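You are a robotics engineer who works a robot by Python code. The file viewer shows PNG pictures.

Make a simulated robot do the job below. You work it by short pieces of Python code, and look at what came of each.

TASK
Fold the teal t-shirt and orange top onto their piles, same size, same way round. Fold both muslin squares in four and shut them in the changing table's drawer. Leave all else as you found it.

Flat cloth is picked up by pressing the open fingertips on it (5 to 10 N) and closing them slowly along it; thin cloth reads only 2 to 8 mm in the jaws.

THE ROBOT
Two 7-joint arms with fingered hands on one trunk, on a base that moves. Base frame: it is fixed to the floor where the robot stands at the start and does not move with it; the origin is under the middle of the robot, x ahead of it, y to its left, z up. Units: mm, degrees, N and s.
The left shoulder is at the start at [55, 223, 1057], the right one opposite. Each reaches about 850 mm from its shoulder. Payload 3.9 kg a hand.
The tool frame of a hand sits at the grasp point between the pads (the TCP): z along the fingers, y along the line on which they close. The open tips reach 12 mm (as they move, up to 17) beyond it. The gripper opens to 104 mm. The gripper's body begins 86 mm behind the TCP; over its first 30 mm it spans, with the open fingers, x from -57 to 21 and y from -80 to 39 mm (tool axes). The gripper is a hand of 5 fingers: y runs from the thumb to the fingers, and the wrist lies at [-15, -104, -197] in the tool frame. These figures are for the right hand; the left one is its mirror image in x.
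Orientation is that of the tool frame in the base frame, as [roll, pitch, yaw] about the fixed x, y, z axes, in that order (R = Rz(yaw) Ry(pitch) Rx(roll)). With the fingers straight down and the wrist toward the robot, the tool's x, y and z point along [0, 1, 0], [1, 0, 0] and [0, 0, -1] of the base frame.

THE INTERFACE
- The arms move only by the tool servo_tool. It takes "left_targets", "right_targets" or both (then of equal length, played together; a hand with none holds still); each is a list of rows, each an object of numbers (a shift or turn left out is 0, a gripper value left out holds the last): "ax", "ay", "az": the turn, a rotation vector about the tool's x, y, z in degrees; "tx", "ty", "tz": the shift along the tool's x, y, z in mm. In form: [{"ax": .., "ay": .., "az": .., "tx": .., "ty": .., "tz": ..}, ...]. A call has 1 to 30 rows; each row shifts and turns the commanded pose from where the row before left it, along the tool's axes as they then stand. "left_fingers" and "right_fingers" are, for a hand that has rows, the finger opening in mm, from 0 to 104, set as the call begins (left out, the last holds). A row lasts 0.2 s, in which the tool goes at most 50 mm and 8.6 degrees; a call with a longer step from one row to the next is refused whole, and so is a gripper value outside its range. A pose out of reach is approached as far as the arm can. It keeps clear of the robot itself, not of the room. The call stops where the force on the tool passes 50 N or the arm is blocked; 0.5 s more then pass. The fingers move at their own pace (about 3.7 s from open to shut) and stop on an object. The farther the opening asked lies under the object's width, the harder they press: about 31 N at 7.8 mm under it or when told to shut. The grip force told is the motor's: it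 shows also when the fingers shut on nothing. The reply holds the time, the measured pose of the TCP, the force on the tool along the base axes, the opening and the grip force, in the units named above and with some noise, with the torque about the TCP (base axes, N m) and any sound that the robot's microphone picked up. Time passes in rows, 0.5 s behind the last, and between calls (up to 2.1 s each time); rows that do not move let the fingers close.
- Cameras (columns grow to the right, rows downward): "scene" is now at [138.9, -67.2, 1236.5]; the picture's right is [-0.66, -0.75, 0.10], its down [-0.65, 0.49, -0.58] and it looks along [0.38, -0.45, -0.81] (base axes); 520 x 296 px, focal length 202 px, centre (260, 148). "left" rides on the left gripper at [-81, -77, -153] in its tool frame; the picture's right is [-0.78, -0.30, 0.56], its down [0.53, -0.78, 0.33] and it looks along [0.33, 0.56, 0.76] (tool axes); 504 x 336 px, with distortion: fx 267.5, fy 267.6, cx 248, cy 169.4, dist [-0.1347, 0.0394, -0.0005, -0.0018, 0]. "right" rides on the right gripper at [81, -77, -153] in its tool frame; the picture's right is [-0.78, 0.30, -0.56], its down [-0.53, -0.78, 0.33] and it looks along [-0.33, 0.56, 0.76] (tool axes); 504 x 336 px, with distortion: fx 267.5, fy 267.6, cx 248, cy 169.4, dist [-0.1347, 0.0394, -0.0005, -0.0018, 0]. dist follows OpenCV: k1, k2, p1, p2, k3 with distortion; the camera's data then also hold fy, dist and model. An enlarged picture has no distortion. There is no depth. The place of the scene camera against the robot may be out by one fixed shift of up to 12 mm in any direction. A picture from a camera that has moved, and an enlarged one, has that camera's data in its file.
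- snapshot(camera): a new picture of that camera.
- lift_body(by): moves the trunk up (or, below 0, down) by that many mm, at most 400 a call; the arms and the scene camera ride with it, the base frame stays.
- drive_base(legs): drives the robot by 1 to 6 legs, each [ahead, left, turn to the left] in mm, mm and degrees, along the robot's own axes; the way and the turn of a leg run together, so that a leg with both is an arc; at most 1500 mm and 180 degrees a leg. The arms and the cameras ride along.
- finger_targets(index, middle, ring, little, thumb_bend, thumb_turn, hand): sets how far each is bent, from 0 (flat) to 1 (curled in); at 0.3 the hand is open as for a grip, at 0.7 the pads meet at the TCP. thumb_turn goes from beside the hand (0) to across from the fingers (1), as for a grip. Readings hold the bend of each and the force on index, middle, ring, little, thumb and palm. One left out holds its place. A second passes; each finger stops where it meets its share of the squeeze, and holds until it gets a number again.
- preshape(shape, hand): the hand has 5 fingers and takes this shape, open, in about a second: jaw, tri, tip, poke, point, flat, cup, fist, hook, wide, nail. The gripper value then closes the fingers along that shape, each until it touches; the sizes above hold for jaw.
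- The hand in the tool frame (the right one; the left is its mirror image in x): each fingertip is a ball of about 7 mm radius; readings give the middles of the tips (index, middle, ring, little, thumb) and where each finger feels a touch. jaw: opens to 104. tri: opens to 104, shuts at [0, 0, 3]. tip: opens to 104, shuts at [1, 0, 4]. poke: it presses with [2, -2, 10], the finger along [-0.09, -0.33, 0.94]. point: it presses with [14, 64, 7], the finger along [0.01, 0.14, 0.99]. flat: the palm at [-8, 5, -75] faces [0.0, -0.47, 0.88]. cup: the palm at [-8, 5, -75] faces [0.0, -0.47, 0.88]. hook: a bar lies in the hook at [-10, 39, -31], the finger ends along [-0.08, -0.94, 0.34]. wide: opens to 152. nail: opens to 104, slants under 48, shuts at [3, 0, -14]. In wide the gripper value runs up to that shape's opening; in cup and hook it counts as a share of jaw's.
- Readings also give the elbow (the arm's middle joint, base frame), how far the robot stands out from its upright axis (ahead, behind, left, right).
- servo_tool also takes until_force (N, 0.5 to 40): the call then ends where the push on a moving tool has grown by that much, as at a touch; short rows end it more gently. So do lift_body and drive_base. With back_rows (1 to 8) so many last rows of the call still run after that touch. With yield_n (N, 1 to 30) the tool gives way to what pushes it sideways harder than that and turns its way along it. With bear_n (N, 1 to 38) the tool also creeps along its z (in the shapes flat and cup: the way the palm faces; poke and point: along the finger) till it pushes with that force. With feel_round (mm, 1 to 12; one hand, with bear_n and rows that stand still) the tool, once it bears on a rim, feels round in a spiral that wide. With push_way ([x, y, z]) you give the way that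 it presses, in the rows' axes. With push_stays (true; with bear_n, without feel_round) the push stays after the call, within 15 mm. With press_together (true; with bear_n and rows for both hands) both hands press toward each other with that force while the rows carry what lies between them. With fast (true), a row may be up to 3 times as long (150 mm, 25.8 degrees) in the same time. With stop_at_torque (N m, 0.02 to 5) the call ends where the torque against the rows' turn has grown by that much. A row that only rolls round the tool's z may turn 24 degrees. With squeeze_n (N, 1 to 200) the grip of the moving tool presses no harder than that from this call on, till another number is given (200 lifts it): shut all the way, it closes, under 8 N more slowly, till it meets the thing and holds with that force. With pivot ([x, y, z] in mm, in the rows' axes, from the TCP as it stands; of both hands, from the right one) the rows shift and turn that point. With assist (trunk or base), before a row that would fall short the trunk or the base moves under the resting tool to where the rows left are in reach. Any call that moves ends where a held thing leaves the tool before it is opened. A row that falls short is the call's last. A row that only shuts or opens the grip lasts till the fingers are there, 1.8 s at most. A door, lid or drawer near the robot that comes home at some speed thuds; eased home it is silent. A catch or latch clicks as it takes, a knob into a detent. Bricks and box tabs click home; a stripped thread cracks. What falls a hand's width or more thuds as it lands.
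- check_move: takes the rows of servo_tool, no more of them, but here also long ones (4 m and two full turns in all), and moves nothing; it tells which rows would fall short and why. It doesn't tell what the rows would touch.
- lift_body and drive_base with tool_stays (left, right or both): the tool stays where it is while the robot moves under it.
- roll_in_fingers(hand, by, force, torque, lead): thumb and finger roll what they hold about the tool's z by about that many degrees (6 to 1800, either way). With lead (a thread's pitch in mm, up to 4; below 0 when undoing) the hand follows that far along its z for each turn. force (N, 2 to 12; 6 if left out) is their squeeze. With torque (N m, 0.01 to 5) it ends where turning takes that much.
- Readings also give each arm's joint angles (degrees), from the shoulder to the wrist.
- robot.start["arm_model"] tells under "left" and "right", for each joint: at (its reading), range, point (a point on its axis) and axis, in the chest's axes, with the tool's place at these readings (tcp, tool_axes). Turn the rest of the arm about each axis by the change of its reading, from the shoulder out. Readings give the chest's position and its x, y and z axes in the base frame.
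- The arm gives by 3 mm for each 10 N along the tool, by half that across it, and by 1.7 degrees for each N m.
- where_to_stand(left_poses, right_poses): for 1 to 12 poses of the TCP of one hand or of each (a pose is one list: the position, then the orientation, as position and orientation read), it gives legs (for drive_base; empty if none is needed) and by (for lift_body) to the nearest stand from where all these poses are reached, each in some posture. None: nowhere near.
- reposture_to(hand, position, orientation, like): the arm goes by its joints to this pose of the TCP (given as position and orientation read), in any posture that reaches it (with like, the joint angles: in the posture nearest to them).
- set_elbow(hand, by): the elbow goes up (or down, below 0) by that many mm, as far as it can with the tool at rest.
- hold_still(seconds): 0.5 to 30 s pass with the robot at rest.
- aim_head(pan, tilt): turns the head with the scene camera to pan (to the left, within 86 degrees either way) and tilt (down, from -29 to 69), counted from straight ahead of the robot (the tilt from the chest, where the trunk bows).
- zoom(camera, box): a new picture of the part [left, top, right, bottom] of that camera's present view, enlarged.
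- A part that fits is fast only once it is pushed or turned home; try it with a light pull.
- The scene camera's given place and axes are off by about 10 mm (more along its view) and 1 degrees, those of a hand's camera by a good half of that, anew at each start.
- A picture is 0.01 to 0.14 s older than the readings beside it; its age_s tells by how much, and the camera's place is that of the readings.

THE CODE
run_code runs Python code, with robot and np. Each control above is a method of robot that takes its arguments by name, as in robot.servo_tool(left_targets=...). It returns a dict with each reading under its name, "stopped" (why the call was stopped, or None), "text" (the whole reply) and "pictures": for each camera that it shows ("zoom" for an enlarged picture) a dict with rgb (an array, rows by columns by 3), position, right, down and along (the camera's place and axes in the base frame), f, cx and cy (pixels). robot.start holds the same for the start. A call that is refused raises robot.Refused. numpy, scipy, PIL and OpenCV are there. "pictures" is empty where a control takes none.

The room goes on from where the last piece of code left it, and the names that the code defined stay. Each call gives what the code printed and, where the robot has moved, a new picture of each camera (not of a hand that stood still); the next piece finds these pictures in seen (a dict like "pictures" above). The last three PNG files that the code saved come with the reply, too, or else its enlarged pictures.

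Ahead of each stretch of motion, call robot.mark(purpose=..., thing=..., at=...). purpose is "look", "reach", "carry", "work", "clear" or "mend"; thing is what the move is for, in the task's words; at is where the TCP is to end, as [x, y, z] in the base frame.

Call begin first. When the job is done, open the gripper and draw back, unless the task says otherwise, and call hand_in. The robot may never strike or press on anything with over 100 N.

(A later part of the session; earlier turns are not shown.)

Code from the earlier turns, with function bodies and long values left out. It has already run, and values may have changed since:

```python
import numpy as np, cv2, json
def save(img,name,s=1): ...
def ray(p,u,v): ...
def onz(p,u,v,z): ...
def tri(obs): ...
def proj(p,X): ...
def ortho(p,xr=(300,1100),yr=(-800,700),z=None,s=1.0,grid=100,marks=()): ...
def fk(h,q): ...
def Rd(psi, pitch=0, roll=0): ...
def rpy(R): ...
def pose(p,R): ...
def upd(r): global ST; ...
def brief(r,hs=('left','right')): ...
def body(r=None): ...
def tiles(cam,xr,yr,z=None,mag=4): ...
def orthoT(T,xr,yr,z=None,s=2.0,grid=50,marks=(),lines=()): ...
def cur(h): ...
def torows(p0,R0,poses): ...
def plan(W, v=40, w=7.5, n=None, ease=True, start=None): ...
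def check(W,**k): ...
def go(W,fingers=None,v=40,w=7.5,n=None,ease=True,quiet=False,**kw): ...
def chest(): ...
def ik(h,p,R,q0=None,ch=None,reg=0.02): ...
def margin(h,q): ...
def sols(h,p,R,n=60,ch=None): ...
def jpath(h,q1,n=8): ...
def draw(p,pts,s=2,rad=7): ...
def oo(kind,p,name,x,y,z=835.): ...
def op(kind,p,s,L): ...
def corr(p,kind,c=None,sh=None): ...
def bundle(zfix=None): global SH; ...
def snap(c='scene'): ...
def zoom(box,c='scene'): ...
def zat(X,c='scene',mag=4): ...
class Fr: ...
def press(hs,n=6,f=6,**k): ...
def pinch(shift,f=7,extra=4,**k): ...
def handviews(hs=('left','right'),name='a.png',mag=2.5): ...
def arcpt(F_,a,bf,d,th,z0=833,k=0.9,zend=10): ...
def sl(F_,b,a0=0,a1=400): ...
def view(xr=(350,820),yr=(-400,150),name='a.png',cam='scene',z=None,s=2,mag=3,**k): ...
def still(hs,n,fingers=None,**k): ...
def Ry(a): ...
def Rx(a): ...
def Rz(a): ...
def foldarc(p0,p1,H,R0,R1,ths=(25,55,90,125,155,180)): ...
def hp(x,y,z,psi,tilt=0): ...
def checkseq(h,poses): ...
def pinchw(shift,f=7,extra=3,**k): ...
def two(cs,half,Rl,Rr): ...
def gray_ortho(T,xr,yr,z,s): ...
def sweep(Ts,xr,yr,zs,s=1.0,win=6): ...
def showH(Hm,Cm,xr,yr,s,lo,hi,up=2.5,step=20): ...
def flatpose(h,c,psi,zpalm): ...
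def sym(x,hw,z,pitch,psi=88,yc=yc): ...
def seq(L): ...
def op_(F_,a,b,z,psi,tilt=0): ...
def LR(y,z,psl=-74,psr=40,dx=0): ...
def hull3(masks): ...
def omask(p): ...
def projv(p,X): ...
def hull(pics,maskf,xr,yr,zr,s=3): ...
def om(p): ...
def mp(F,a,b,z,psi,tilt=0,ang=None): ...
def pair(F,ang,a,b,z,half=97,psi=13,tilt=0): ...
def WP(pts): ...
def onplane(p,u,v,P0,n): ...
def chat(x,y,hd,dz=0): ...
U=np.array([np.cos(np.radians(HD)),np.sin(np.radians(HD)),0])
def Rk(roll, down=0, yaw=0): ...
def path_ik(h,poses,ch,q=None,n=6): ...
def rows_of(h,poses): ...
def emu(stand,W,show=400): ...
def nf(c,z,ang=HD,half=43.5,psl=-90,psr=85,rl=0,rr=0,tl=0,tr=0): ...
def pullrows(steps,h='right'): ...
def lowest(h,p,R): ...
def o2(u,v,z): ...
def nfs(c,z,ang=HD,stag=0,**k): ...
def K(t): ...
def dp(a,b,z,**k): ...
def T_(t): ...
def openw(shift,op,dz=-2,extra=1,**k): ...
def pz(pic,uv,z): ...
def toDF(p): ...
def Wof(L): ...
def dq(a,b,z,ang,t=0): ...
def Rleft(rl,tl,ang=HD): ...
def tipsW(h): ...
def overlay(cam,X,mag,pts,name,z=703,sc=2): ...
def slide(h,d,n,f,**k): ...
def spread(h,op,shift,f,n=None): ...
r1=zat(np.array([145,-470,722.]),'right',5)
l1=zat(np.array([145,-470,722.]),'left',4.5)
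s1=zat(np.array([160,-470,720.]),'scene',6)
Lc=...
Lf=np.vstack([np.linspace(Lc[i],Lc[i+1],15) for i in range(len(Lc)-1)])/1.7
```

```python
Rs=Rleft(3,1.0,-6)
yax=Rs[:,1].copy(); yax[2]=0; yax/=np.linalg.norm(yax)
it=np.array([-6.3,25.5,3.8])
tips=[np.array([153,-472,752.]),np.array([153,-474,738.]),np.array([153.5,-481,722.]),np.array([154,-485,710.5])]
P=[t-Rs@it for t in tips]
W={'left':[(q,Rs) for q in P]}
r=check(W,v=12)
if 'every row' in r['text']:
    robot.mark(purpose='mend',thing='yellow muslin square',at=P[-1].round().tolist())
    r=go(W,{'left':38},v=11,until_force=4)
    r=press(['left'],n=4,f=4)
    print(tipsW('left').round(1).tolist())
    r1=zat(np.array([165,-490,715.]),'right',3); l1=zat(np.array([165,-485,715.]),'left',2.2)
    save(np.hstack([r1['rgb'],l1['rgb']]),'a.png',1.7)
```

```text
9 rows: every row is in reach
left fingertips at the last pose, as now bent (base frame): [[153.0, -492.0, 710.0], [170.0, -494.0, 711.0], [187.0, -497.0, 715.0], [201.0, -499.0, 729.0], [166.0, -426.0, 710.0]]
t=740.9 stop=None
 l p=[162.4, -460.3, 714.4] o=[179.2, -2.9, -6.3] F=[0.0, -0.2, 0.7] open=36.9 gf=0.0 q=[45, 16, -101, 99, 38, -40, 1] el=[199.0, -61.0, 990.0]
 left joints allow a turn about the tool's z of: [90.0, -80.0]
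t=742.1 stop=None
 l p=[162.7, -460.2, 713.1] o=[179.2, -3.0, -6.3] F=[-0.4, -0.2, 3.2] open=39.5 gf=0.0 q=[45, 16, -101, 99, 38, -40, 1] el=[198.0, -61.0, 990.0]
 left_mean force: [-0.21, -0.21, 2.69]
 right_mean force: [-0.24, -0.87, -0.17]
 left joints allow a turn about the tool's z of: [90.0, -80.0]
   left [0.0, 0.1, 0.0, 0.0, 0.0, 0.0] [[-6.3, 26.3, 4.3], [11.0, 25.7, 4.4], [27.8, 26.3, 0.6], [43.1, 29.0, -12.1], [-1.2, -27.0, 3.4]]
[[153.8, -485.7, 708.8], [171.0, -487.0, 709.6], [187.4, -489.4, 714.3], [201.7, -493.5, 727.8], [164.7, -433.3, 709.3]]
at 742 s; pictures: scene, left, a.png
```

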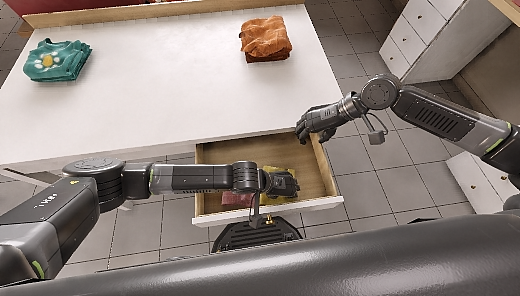

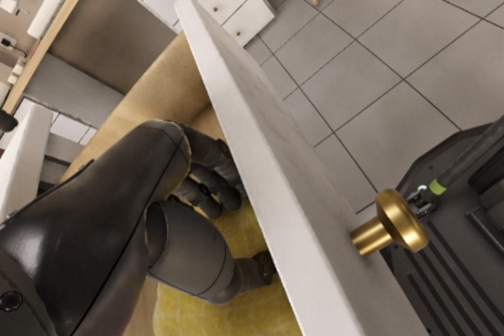

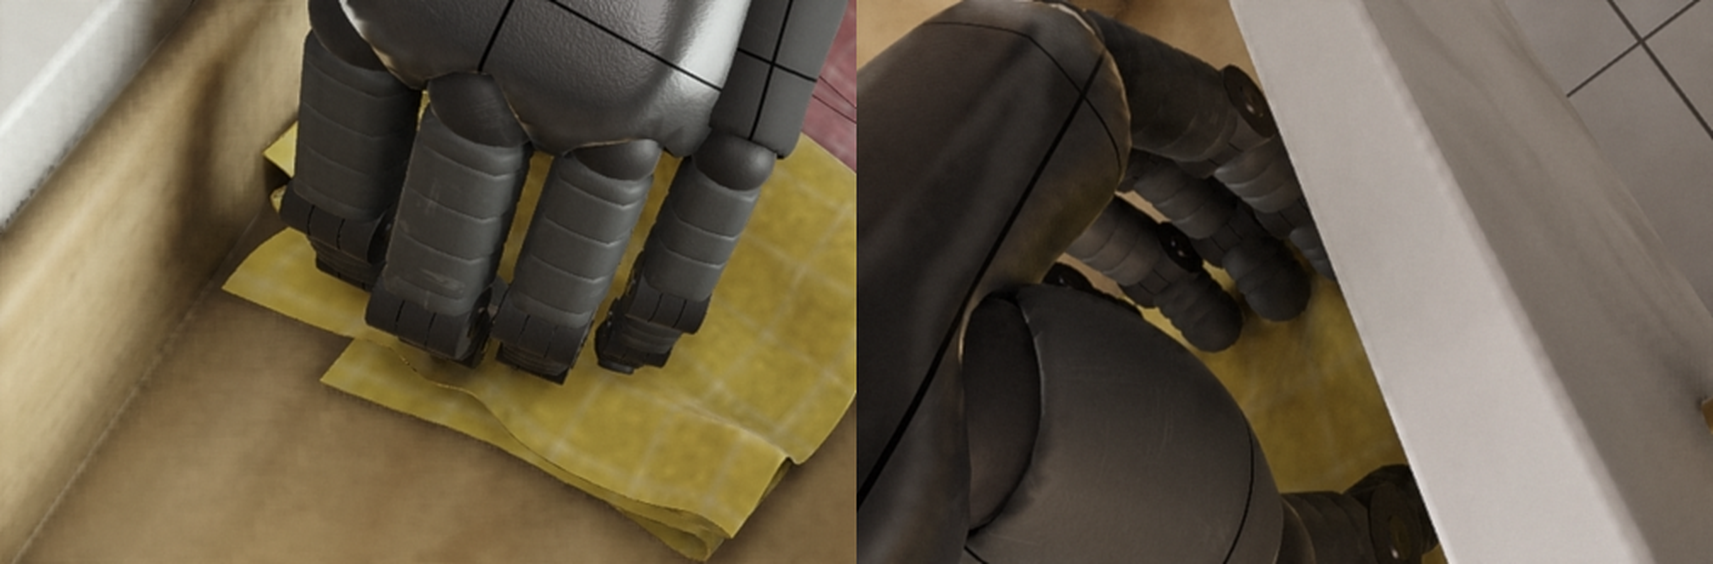

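```python
p,R=cur('left')
robot.mark(purpose='clear',thing='yellow muslin square',at=[205,-345,800])
W={'left':[(p+[2,0,38],R),(np.array([190,-400,790.]),Rleft(3,1,-12)),(np.array([205,-345,800.]),Rleft(3,1,-16))]}
r=check(W,v=25)
if 'every row' in r['text']:
    r=go(W,{'left':30},v=22)
    r1=zat(np.array([195,-460,712.]),'right',2.4); l1=zat(np.array([185,-440,712.]),'left',2.4)
    save(np.hstack([r1['rgb'],l1['rgb']]),'a.png',1.7)
    r2=zat(np.array([205,-350,712.]),'right',4); l2=zat(np.array([205,-345,712.]),'left',2.2)
    save(np.hstack([r2['rgb'],l2['rgb']]),'b.png',1.7)
    view((110,310),(-560,-340),'c.png',cam='scene',z=708,s=4.5,mag=6)
```

```text
9 rows: every row is in reach
left fingertips at the last pose, as now bent (base frame): [[192.0, -368.0, 794.0], [208.0, -372.0, 795.0], [224.0, -377.0, 799.0], [237.0, -383.0, 813.0], [212.0, -318.0, 795.0]]
t=744.7 stop=None
 l p=[204.4, -344.7, 798.6] o=[178.7, -3.4, -15.6] F=[-0.1, -0.7, 0.0] open=27.1 gf=0.1 q=[63, 37, -105, 116, 66, -36, -23] el=[224.0, 47.0, 1091.0]
 left joints allow a turn about the tool's z of: [210.0, -140.0]
at 745 s; pictures: scene, left, a.png, b.png, c.png
```

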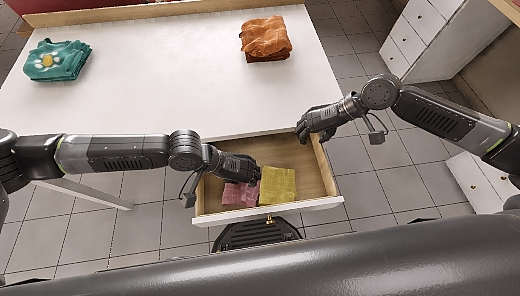

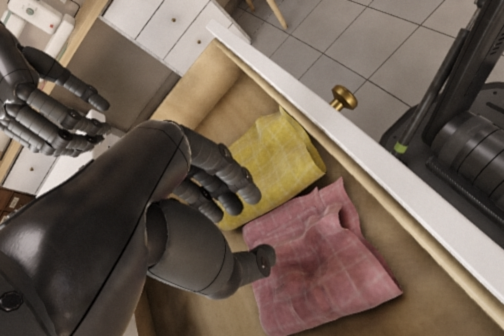

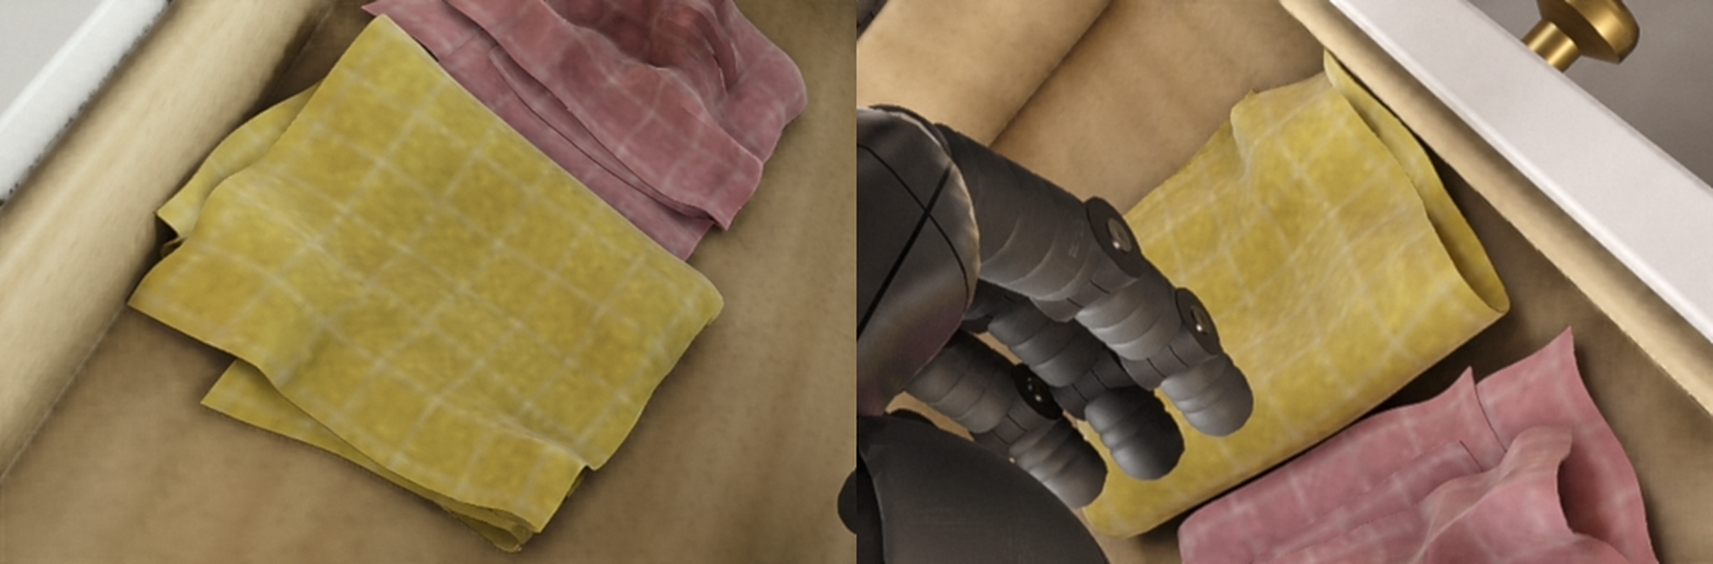

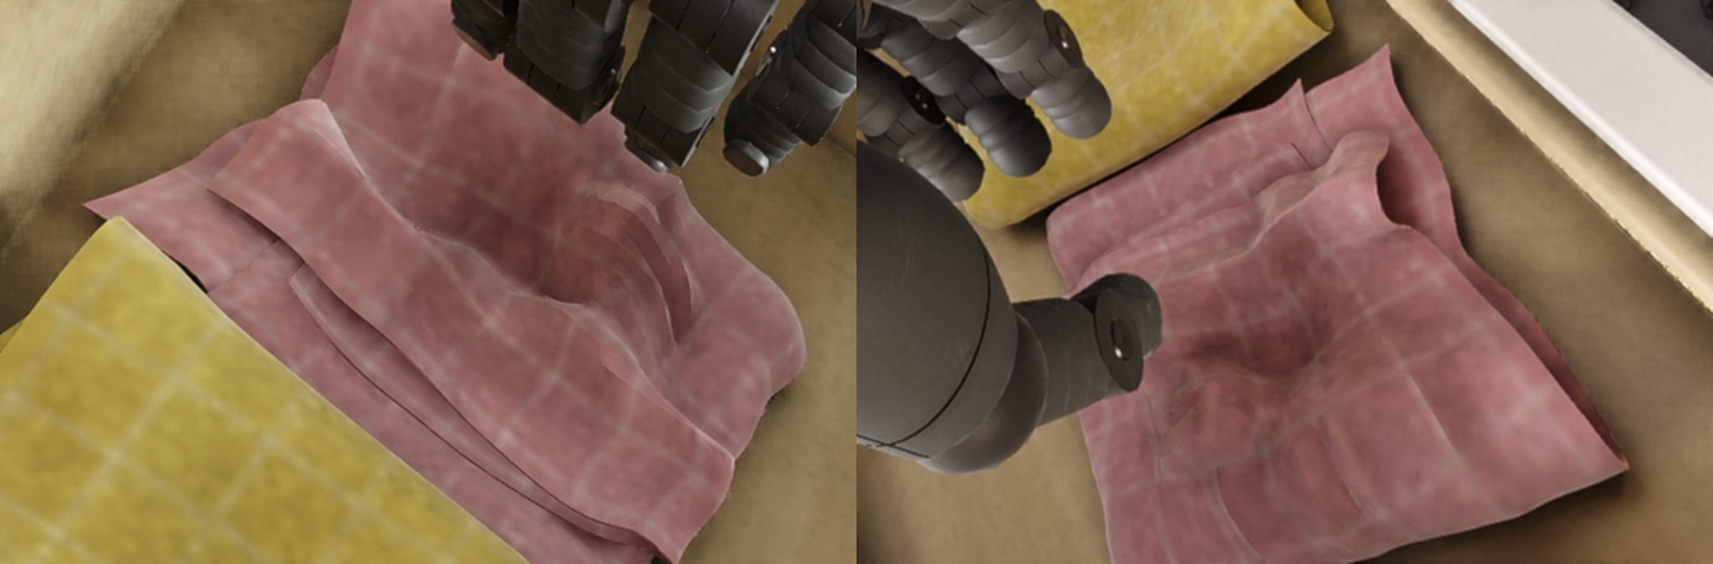

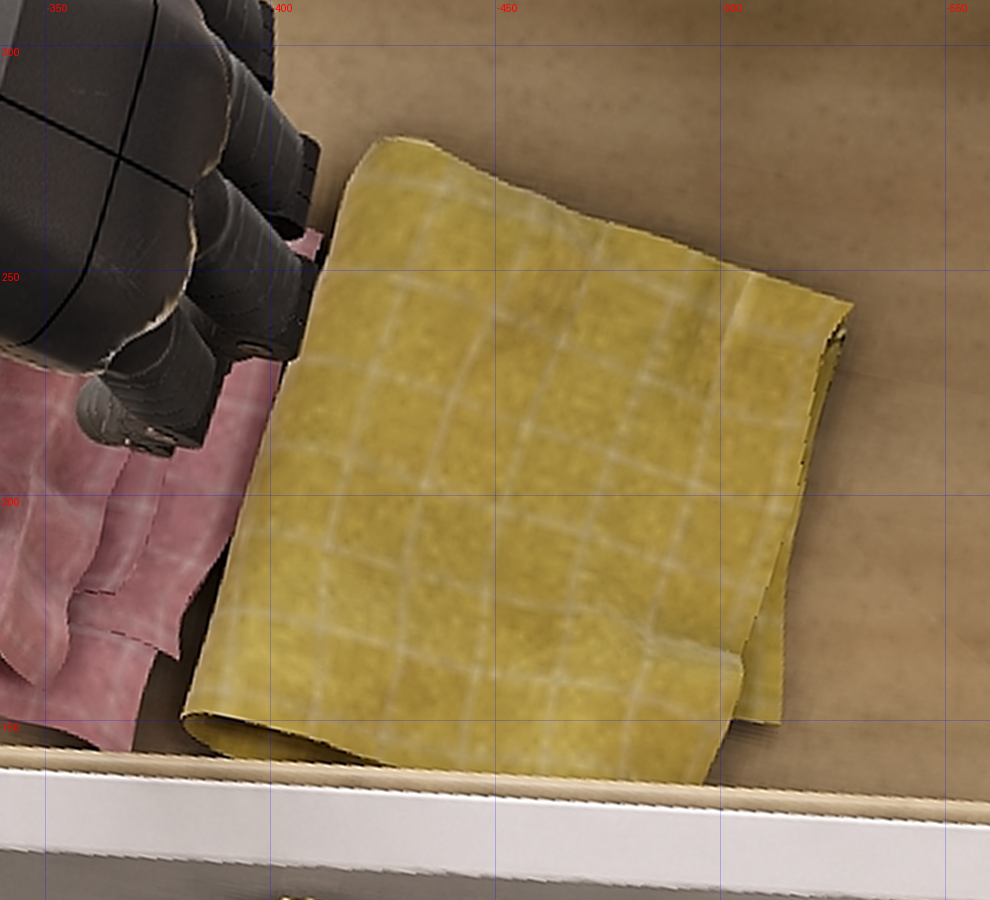

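```python
print('top corner',tri([(r2,207/1.7,186/1.7),(l2,(1388-857)/1.7,137/1.7)]))
print('third corner',tri([(r2,292/1.7,280/1.7),(l2,(1292-857)/1.7,143/1.7)]))
print('bottom corner',tri([(r2,84/1.7,206/1.7),(l2,(1388-857)/1.7,44/1.7)]))
Lc=np.array([(1388,137),(1385,155),(1375,175),(1378,198),(1388,222),(1410,228),(1440,255),(1480,305)],float); Lc[:,0]-=857
Lf=np.vstack([np.linspace(Lc[i],Lc[i+1],15) for i in range(len(Lc)-1)])/1.7
for uv in [(230,160),(255,130),(280,110),(305,100),(322,102)]:
    best=min(((tri([(r2,uv[0]/1.7,uv[1]/1.7),(l2,a,b)]),a,b) for a,b in Lf),key=lambda t:t[0][1][0])
    print(uv,best[0])
for z in (712,716,720):
    print(z,'edge',[onz(r2,u/1.7,v/1.7,z).round()[:2].tolist() for u,v in [(292,248),(380,335),(470,435),(560,495),(680,560)]])
for z in (720,726,732):
    print(z,'apex',[onz(r2,u/1.7,v/1.7,z).round()[:2].tolist() for u,v in [(345,135),(410,220),(500,285),(575,310),(730,460)]])
view((120,310),(-420,-240),'a.png',cam='left',z=716,s=4.5,mag=3)
view((120,310),(-420,-240),'b.png',cam='right',z=716,s=4.5,mag=4)
```

```text
top corner (array([ 156.2, -348.4,  705.4]), [1.5, 1.5])
third corner (array([ 176.8, -364.8,  709.7]), [0.5, 0.5])
bottom corner (array([ 138.3, -368.1,  703.9]), [0.9, 0.9])
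(230, 160) (array([ 157.1, -345.4,  712. ]), [0.0, 0.0])
(255, 130) (array([ 159.3, -340.7,  718.4]), [0.0, 0.0])
(280, 110) (array([ 162.2, -337.1,  723.3]), [0.0, 0.0])
(305, 100) (array([ 165.7, -333.9,  726.2]), [0.1, 0.1])
(322, 102) (array([ 168.6, -330.4,  724.9]), [0.0, 0.0])
712 edge [[174.0, -359.0], [196.0, -369.0], [219.0, -383.0], [241.0, -386.0], [270.0, -387.0]]
716 edge [[174.0, -363.0], [196.0, -373.0], [219.0, -386.0], [240.0, -390.0], [269.0, -391.0]]
720 edge [[174.0, -367.0], [195.0, -377.0], [218.0, -390.0], [239.0, -393.0], [268.0, -394.0]]
720 apex [[175.0, -330.0], [192.0, -343.0], [214.0, -347.0], [231.0, -342.0], [274.0, -360.0]]
726 apex [[175.0, -337.0], [192.0, -349.0], [213.0, -353.0], [230.0, -348.0], [272.0, -366.0]]
732 apex [[175.0, -343.0], [192.0, -355.0], [213.0, -359.0], [229.0, -355.0], [270.0, -372.0]]
at 745 s; pictures: a.png, b.png
```

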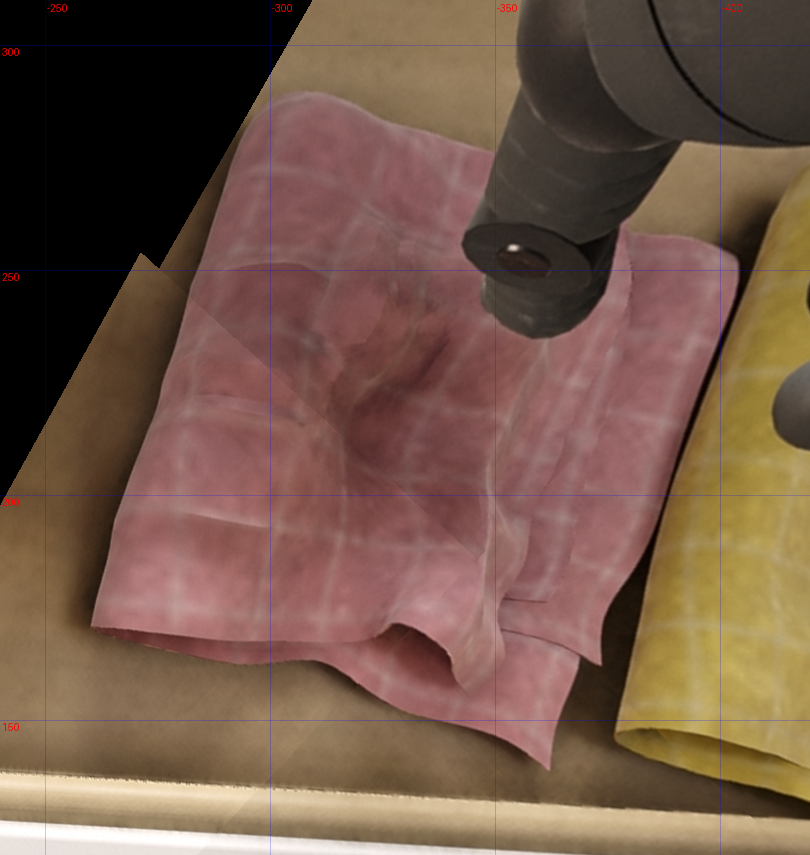

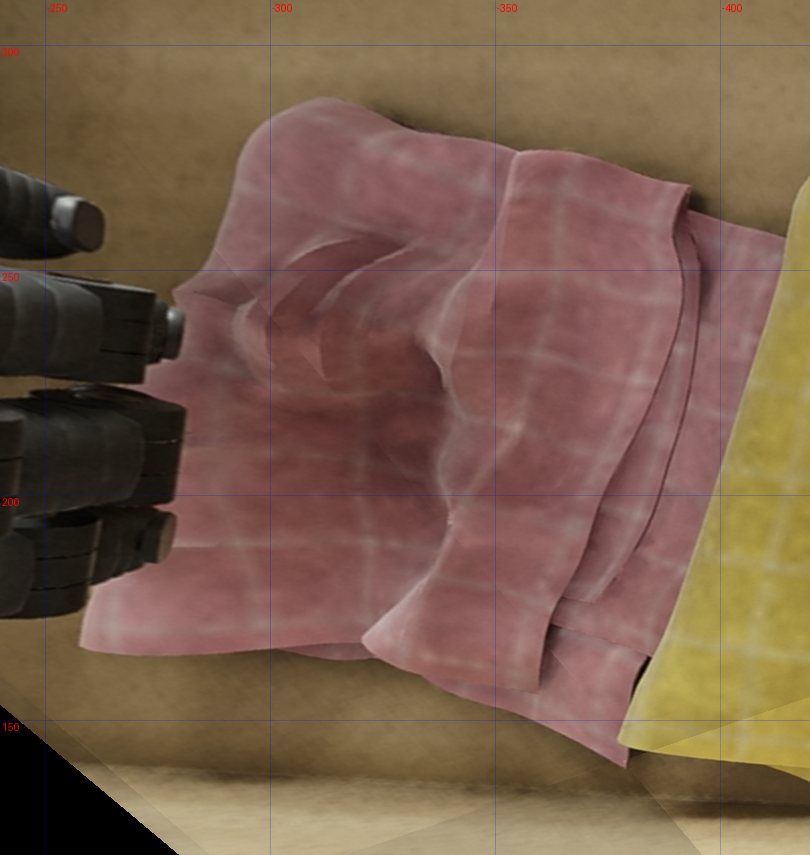

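```python
Rs=Rleft(3,1.0,-17)
yax=Rs[:,1].copy(); yax[2]=0; yax/=np.linalg.norm(yax)
it=np.array([-6.3,20.5,3.8])
tips=[np.array([184,-352,745.]),np.array([184,-351,727.]),np.array([184.5,-349.5,710.5])]
P=[t-Rs@it for t in tips]
W={'left':[(q,Rs) for q in P]}
r=check(W,v=14)
if 'every row' in r['text']:
    robot.mark(purpose='work',thing='pink muslin square',at=P[-1].round().tolist())
    r=go(W,v=14)
    r=press(['left'],n=4,f=3.5)
    print(tipsW('left').round(1).tolist())
    r2=zat(np.array([205,-350,712.]),'right',4); l2=zat(np.array([195,-340,712.]),'left',2.0)
    save(np.hstack([r2['rgb'],l2['rgb']]),'a.png',1.7)
```

```text
8 rows: every row is in reach
left fingertips at the last pose, as now bent (base frame): [[184.0, -350.0, 710.0], [200.0, -355.0, 711.0], [216.0, -361.0, 715.0], [228.0, -367.0, 728.0], [203.0, -310.0, 711.0]]
t=746.7 stop=None
 l p=[196.2, -331.1, 714.7] o=[178.8, -2.8, -16.8] F=[-0.2, -0.4, 1.3] open=27.2 gf=0.1 q=[56, 34, -109, 104, 68, -28, -34] el=[210.0, 37.0, 1056.0]
 left joints allow a turn about the tool's z of: [210.0, -120.0]
t=747.7 stop=None
 l p=[196.5, -331.6, 713.4] o=[178.8, -2.8, -16.8] F=[-0.5, -0.4, 2.9] open=28.0 gf=0.0 q=[56, 34, -109, 104, 69, -28, -34] el=[210.0, 36.0, 1056.0]
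 left_mean force: [-0.41, -0.34, 1.68]
 right_mean force: [-0.26, -0.95, -0.21]
 left joints allow a turn about the tool's z of: [210.0, -120.0]
   left [0.0, 0.0, 0.0, 0.0, 0.0, 0.1] [[-6.0, 21.2, 3.7], [11.8, 22.3, 3.9], [28.4, 23.4, 2.0], [41.9, 23.9, -11.8], [-0.2, -23.0, 2.5]]
[[184.8, -350.3, 709.9], [201.5, -356.5, 710.5], [217.0, -362.3, 713.3], [229.2, -366.2, 727.7], [203.1, -309.6, 710.4]]
at 748 s; pictures: scene, left, a.png
```

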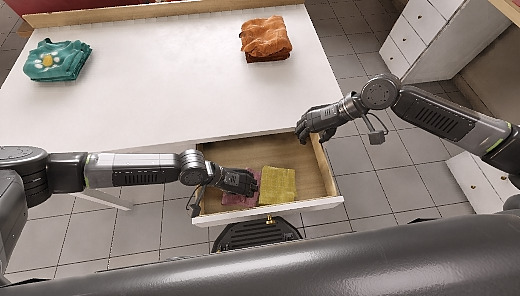

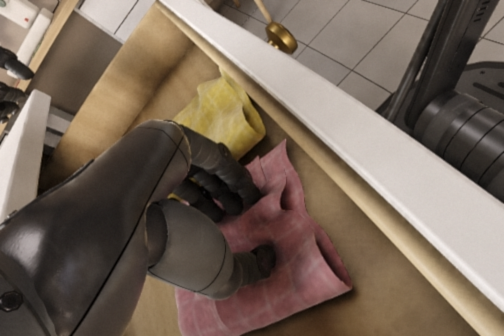

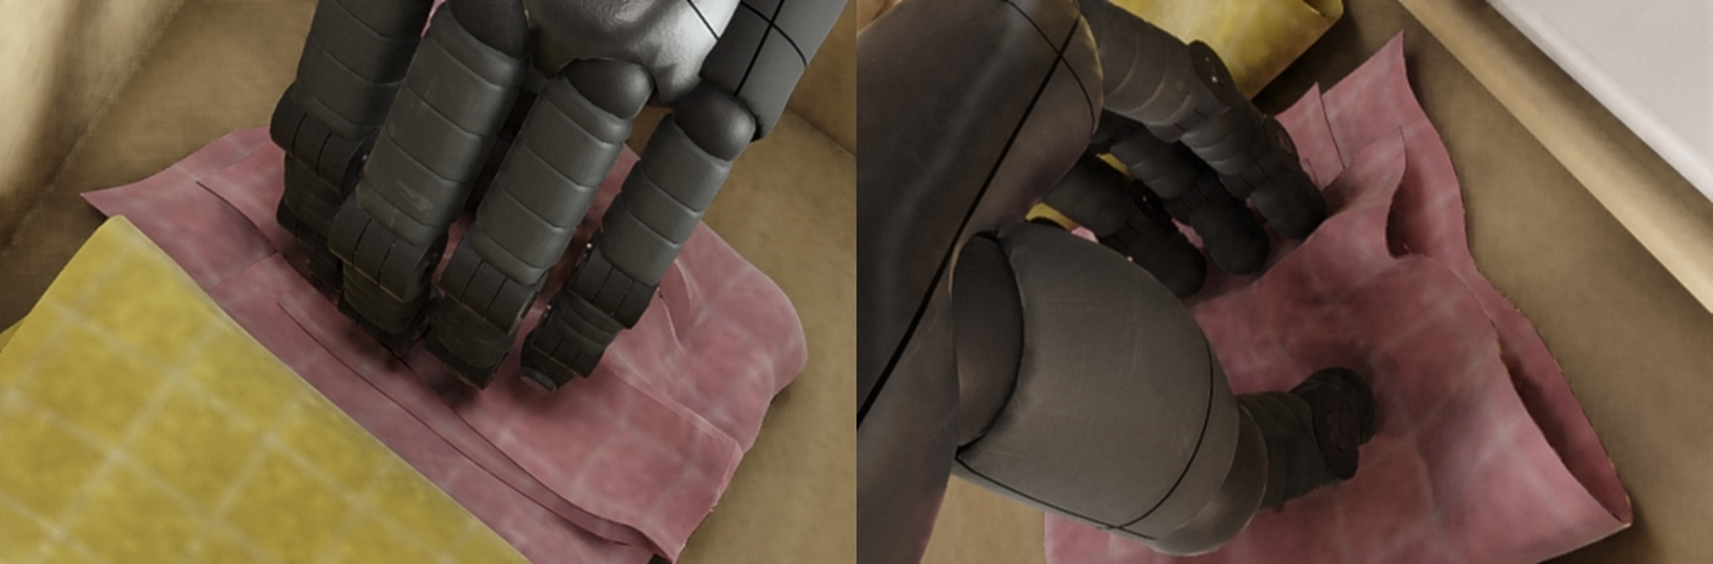

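```python
r=spread('left',46,9*yax,3,n=4)
r2=zat(np.array([205,-350,712.]),'right',4); l2=zat(np.array([195,-345,712.]),'left',2.0)
save(np.hstack([r2['rgb'],l2['rgb']]),'a.png',1.7)
```

```text
t=749.2 stop=None
 l p=[193.4, -340.0, 711.7] o=[178.8, -2.8, -16.8] F=[-0.2, -0.7, 1.6] open=29.4 gf=3.7 q=[55, 33, -109, 103, 67, -28, -32] el=[211.0, 30.0, 1050.0]
 left joints allow a turn about the tool's z of: [200.0, -110.0]
[[182.5, -356.8, 709.8], [197.8, -363.0, 710.4], [214.2, -366.3, 713.3], [228.2, -371.6, 726.2], [195.8, -327.8, 711.5]]
at 749 s; pictures: scene, left, a.png
```

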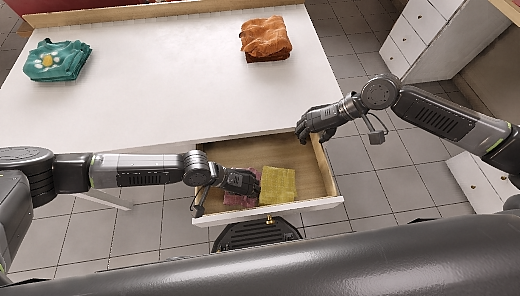

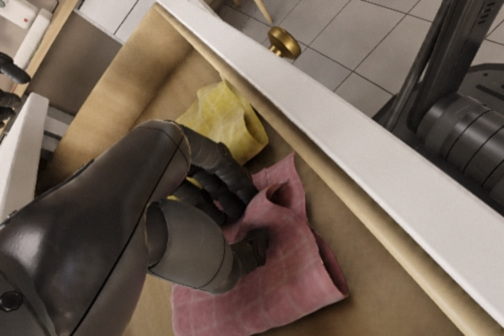

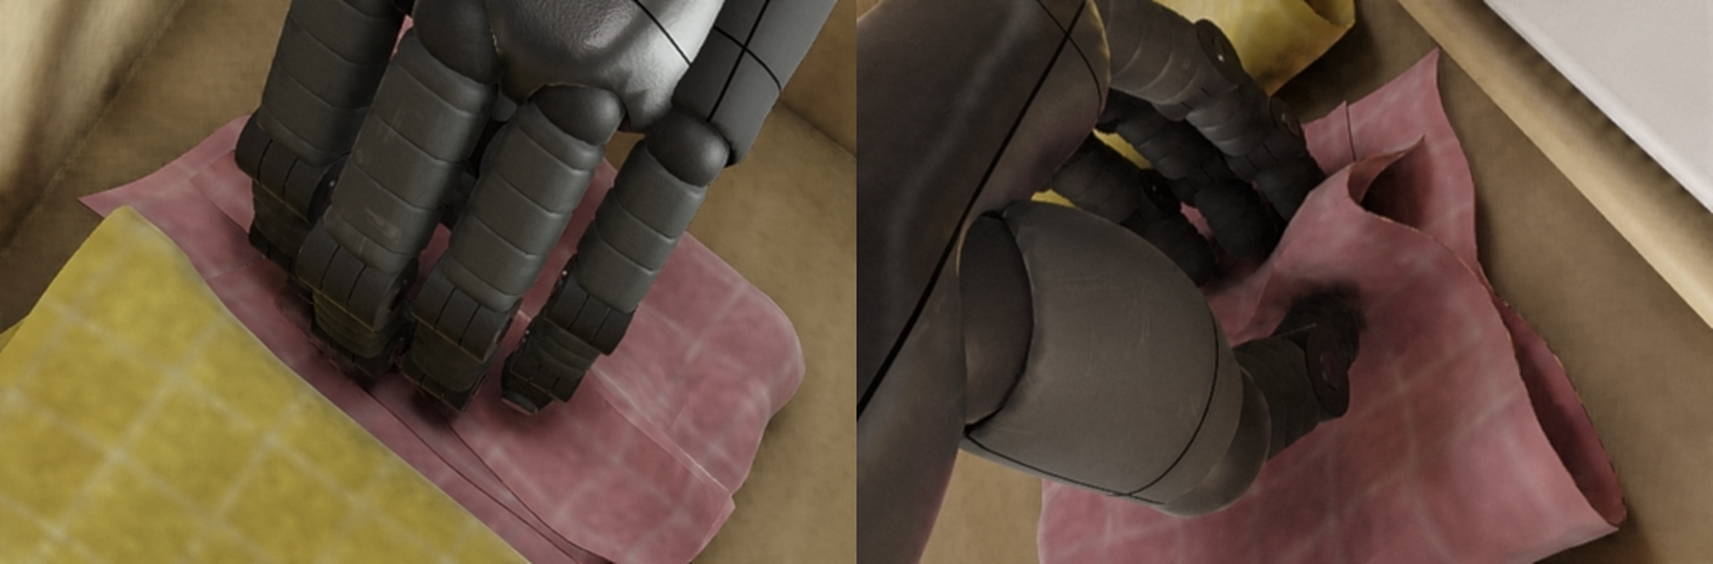

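```python
r=still(['left'],3); brief(r,['left']); print(tipsW('left').round(1).tolist())
r2=zat(np.array([205,-350,712.]),'right',4); l2=zat(np.array([195,-345,712.]),'left',2.0)
save(np.hstack([r2['rgb'],l2['rgb']]),'a.png',1.7)
```

```text
t=750.5 stop=None
 l p=[193.5, -339.9, 712.3] o=[178.9, -2.8, -16.8] F=[-0.4, -1.1, 2.8] open=25.5 gf=0.8 q=[55, 33, -109, 103, 67, -28, -32] el=[211.0, 30.0, 1051.0]
 left_mean force: [-0.27, -0.76, 2.56]
 right_mean force: [-0.24, -0.93, -0.19]
 left joints allow a turn about the tool's z of: [200.0, -110.0]
[[182.6, -356.7, 710.4], [198.9, -361.3, 710.0], [215.3, -361.4, 713.3], [229.1, -368.7, 726.7], [199.5, -323.3, 709.4]]
at 751 s; pictures: scene, a.png
```

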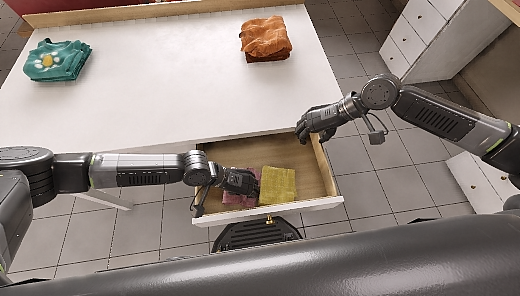

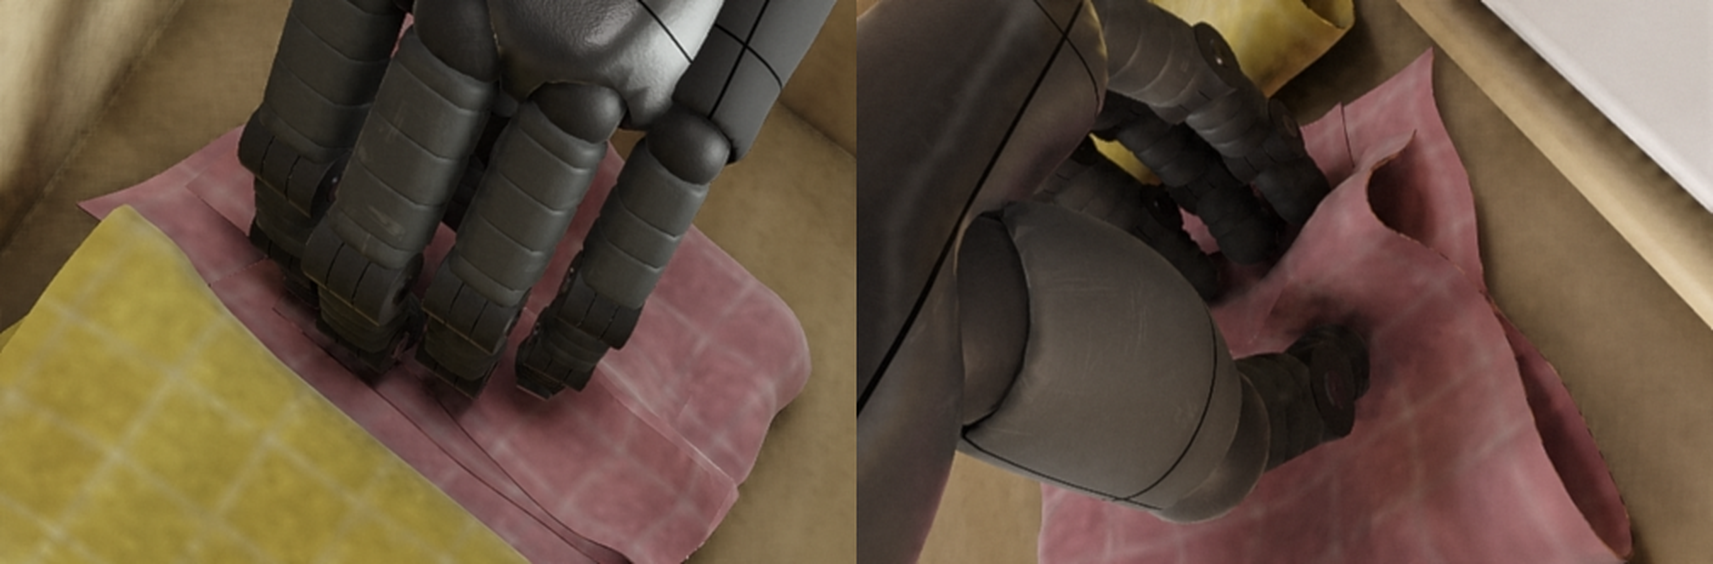

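```python
p,R=cur('left'); t=R.T@(np.array([0,0,1.3])+1.5*yax)
r=upd(robot.servo_tool(left_targets=[dict(tx=float(t[0]),ty=float(t[1]),tz=float(t[2]))]+[{}]*4,left_fingers=50)); brief(r,['left']); print(tipsW('left').round(1).tolist())
r2=zat(np.array([205,-350,712.]),'right',4); l2=zat(np.array([195,-345,712.]),'left',2.0)
save(np.hstack([r2['rgb'],l2['rgb']]),'a.png',1.7)
```

```text
t=752.0 stop=None
 l p=[193.8, -340.8, 713.1] o=[178.9, -2.8, -16.8] F=[-0.1, -0.2, 0.8] open=50.2 gf=7.6 q=[55, 33, -108, 104, 67, -28, -32] el=[211.0, 30.0, 1051.0]
 left_mean force: [-0.04, -0.5, 1.0]
 right_mean force: [-0.24, -0.92, -0.18]
 left joints allow a turn about the tool's z of: [210.0, -110.0]
[[178.6, -369.0, 709.2], [195.8, -374.1, 710.4], [211.6, -378.3, 715.3], [223.9, -383.9, 727.8], [203.9, -308.3, 709.0]]
at 752 s; pictures: scene, left, a.png
```

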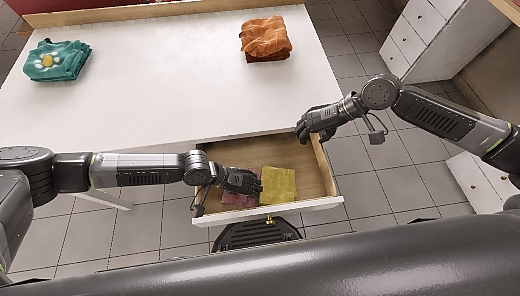

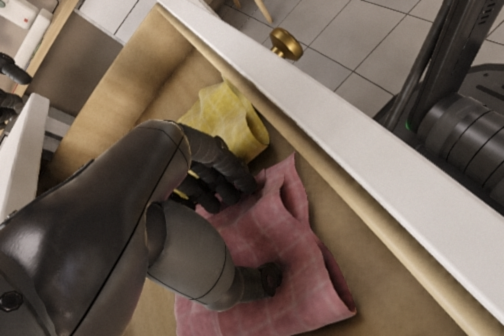

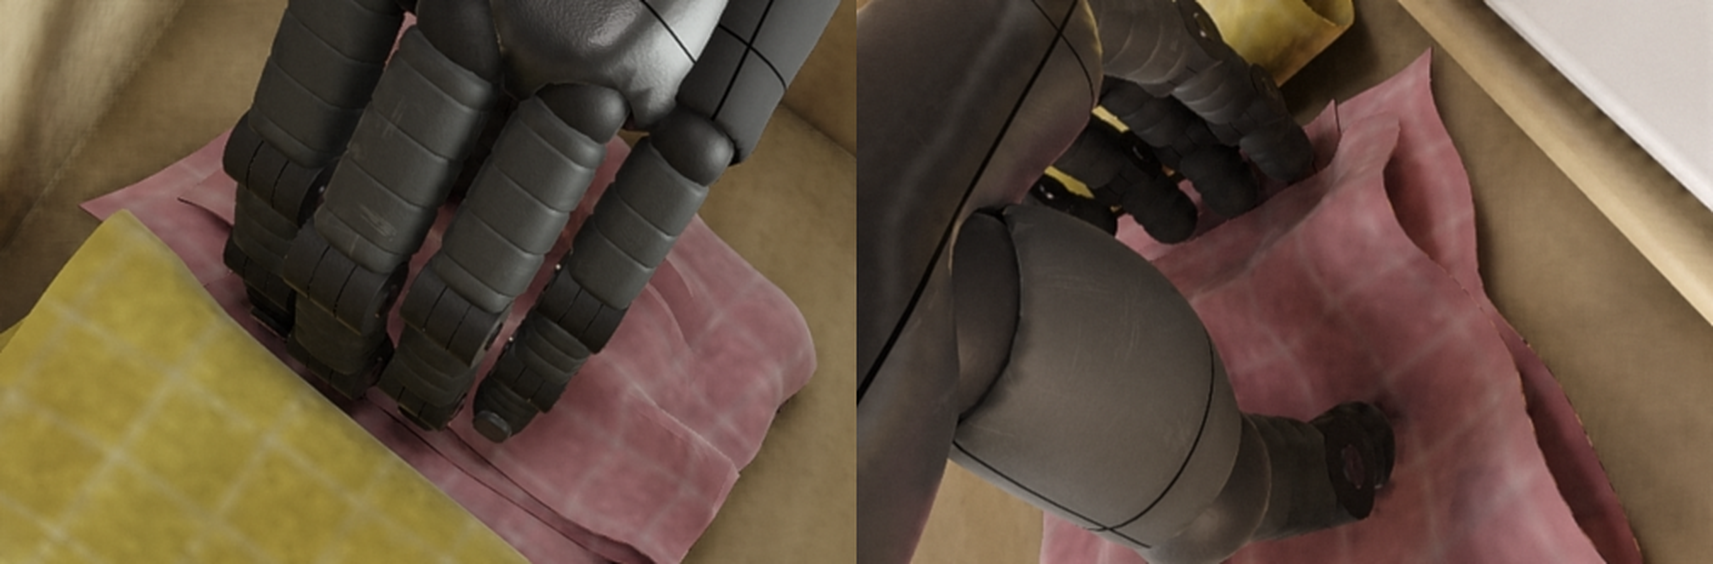

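```python
p,R=cur('left')
W={'left':[(p+[1,0,42],R),(np.array([215,-300,830.]),Rleft(3,1,-8)),(np.array([250,-170,890.]),Rd(-75,8)),(np.array([265,-40,915.]),Rd(-50,14))]}
r=check(W,v=35)
if 'every row' in r['text']:
    robot.mark(purpose='clear',thing='pink muslin square',at=[265,-40,915])
    r=go(W,v=30)
    view((100,330),(-570,-230),'a.png',cam='scene',z=708,s=4,mag=6)
    r2=zat(np.array([205,-400,712.]),'right',2.2); save(r2['rgb'],'b.png',2.2)
```

```text
15 rows: every row is in reach
left fingertips at the last pose, as now bent (base frame): [[276.0, -63.0, 917.0], [290.0, -53.0, 918.0], [300.0, -37.0, 920.0], [310.0, -28.0, 932.0], [252.0, -24.0, 908.0]]
t=757.8 stop=None
 l p=[266.5, -41.5, 915.8] o=[166.3, -0.2, 39.6] F=[0.1, -0.8, 0.2] open=49.9 gf=0.1 q=[69, 100, -102, 126, 120, -18, -58] el=[-47.0, 209.0, 1233.0]
 left joints allow a turn about the tool's z of: [190.0, 0.0]
at 758 s; pictures: scene, left, a.png, b.png
```

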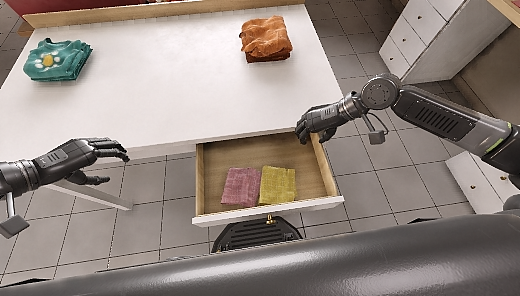

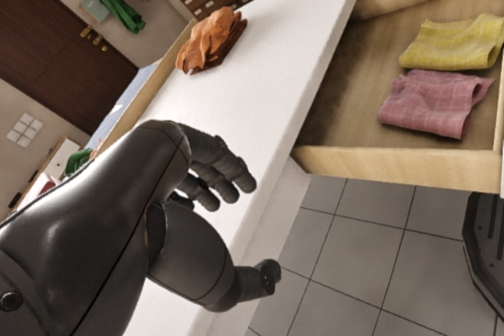

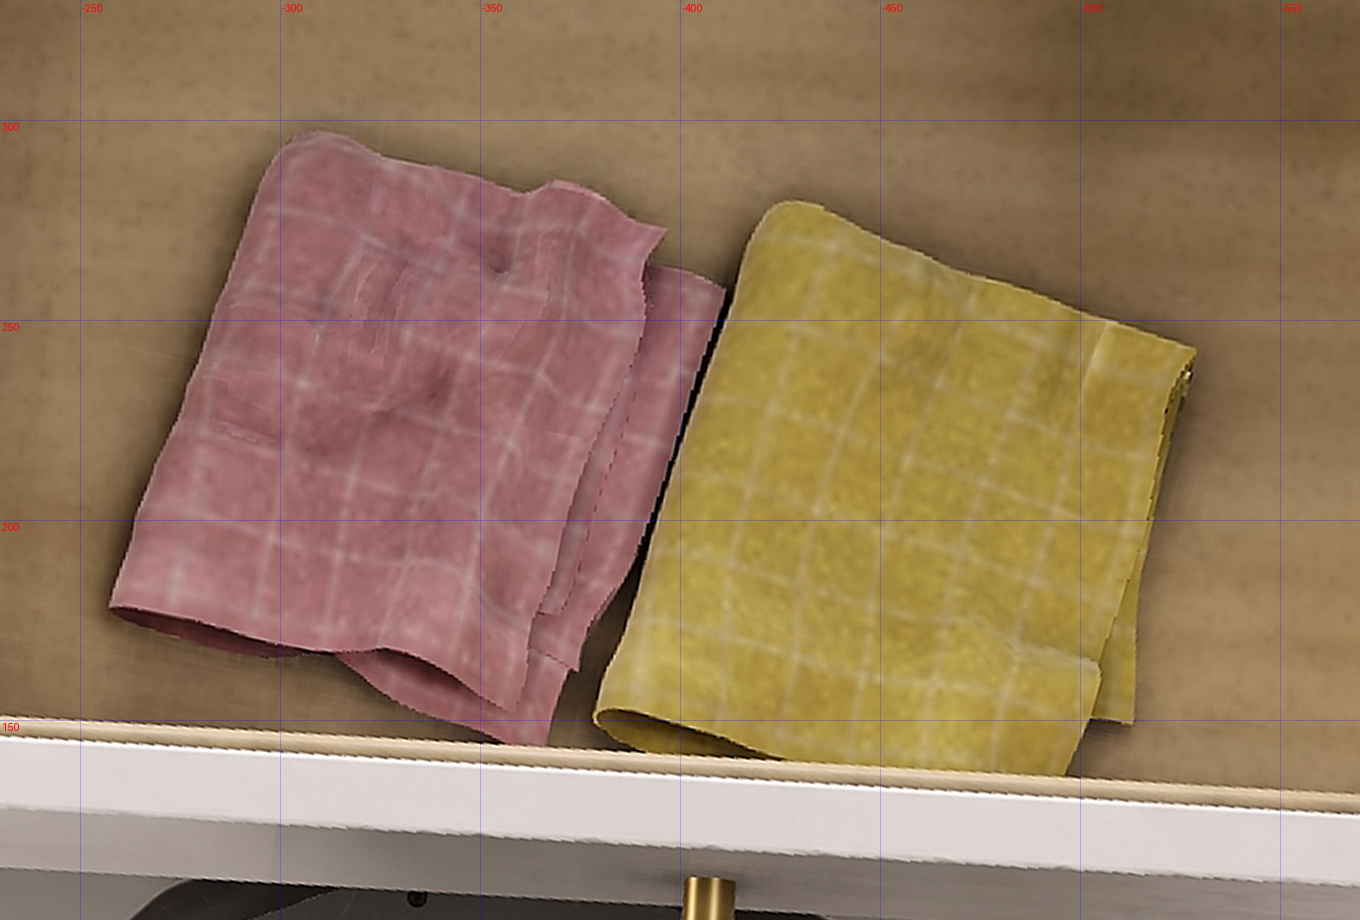

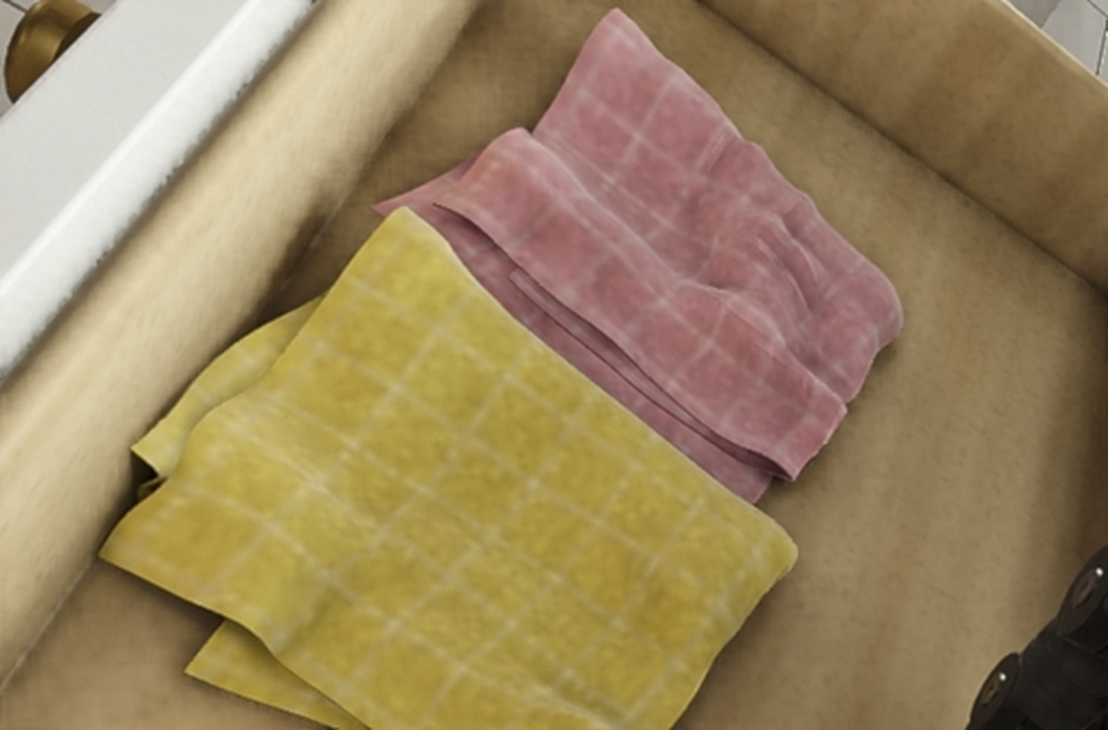

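```python
Wk={'right':[(np.array([172,-558,868.]),Rk(62,30)),(np.array([66,-532,836.]),Rk(80,22)),(np.array([60,-500,775.]),Rk(90,14)),(np.array([82,-487,746.]),Rk(92,12))]}
rows,out=plan(Wk,v=30)
pts=np.array([[6,7,4],[-11,7,4],[-27,8,0],[-42,10,-12],[0,-8,3],[6,26,4],[-11,26,4],[-27,26,0],[-42,28,-12],[0,-26,3],[-48,40,-45],[-48,40,-80],[-48,0,-110],[-48,-50,-125],[14,40,-50],[14,-55,-70]],float)
for p,R in out['right']:
    Q=p+pts@R.T; a=(Q[:,:2]-[127,-407])@U[:2]
    d=np.hypot(np.maximum(0,np.maximum(-16-a,a-0)),np.maximum(0,Q[:,2]-789))
    print(p.round(),round(d.min()-9,1))
r=check(Wk,v=30)
```

```text
[ 272. -573.  853.] 152.8
[ 270. -572.  856.] 151.2
[ 266. -572.  859.] 148.2
[ 260. -571.  861.] 143.4
[ 252. -570.  864.] 136.4
[ 240. -569.  866.] 126.1
[ 226. -567.  867.] 110.7
[ 209. -564.  868.] 95.6
[ 190. -561.  868.] 82.8
[ 170. -558.  868.] 72.8
[ 138. -553.  864.] 58.0
[ 100. -545.  855.] 48.6
[  72. -537.  843.] 47.5
[  64. -528.  830.] 42.1
[  62. -516.  808.] 33.7
[  60. -506.  787.] 29.7
[  61. -498.  771.] 29.5
[  69. -492.  758.] 21.3
[  82. -487.  746.] 9.2
19 rows: every row is in reach
right fingertips at the last pose, as now bent (base frame): [[86.0, -463.0, 739.0], [90.0, -463.0, 755.0], [90.0, -461.0, 773.0], [81.0, -459.0, 790.0], [84.0, -514.0, 747.0]]
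at 758 s; pictures: scene
```

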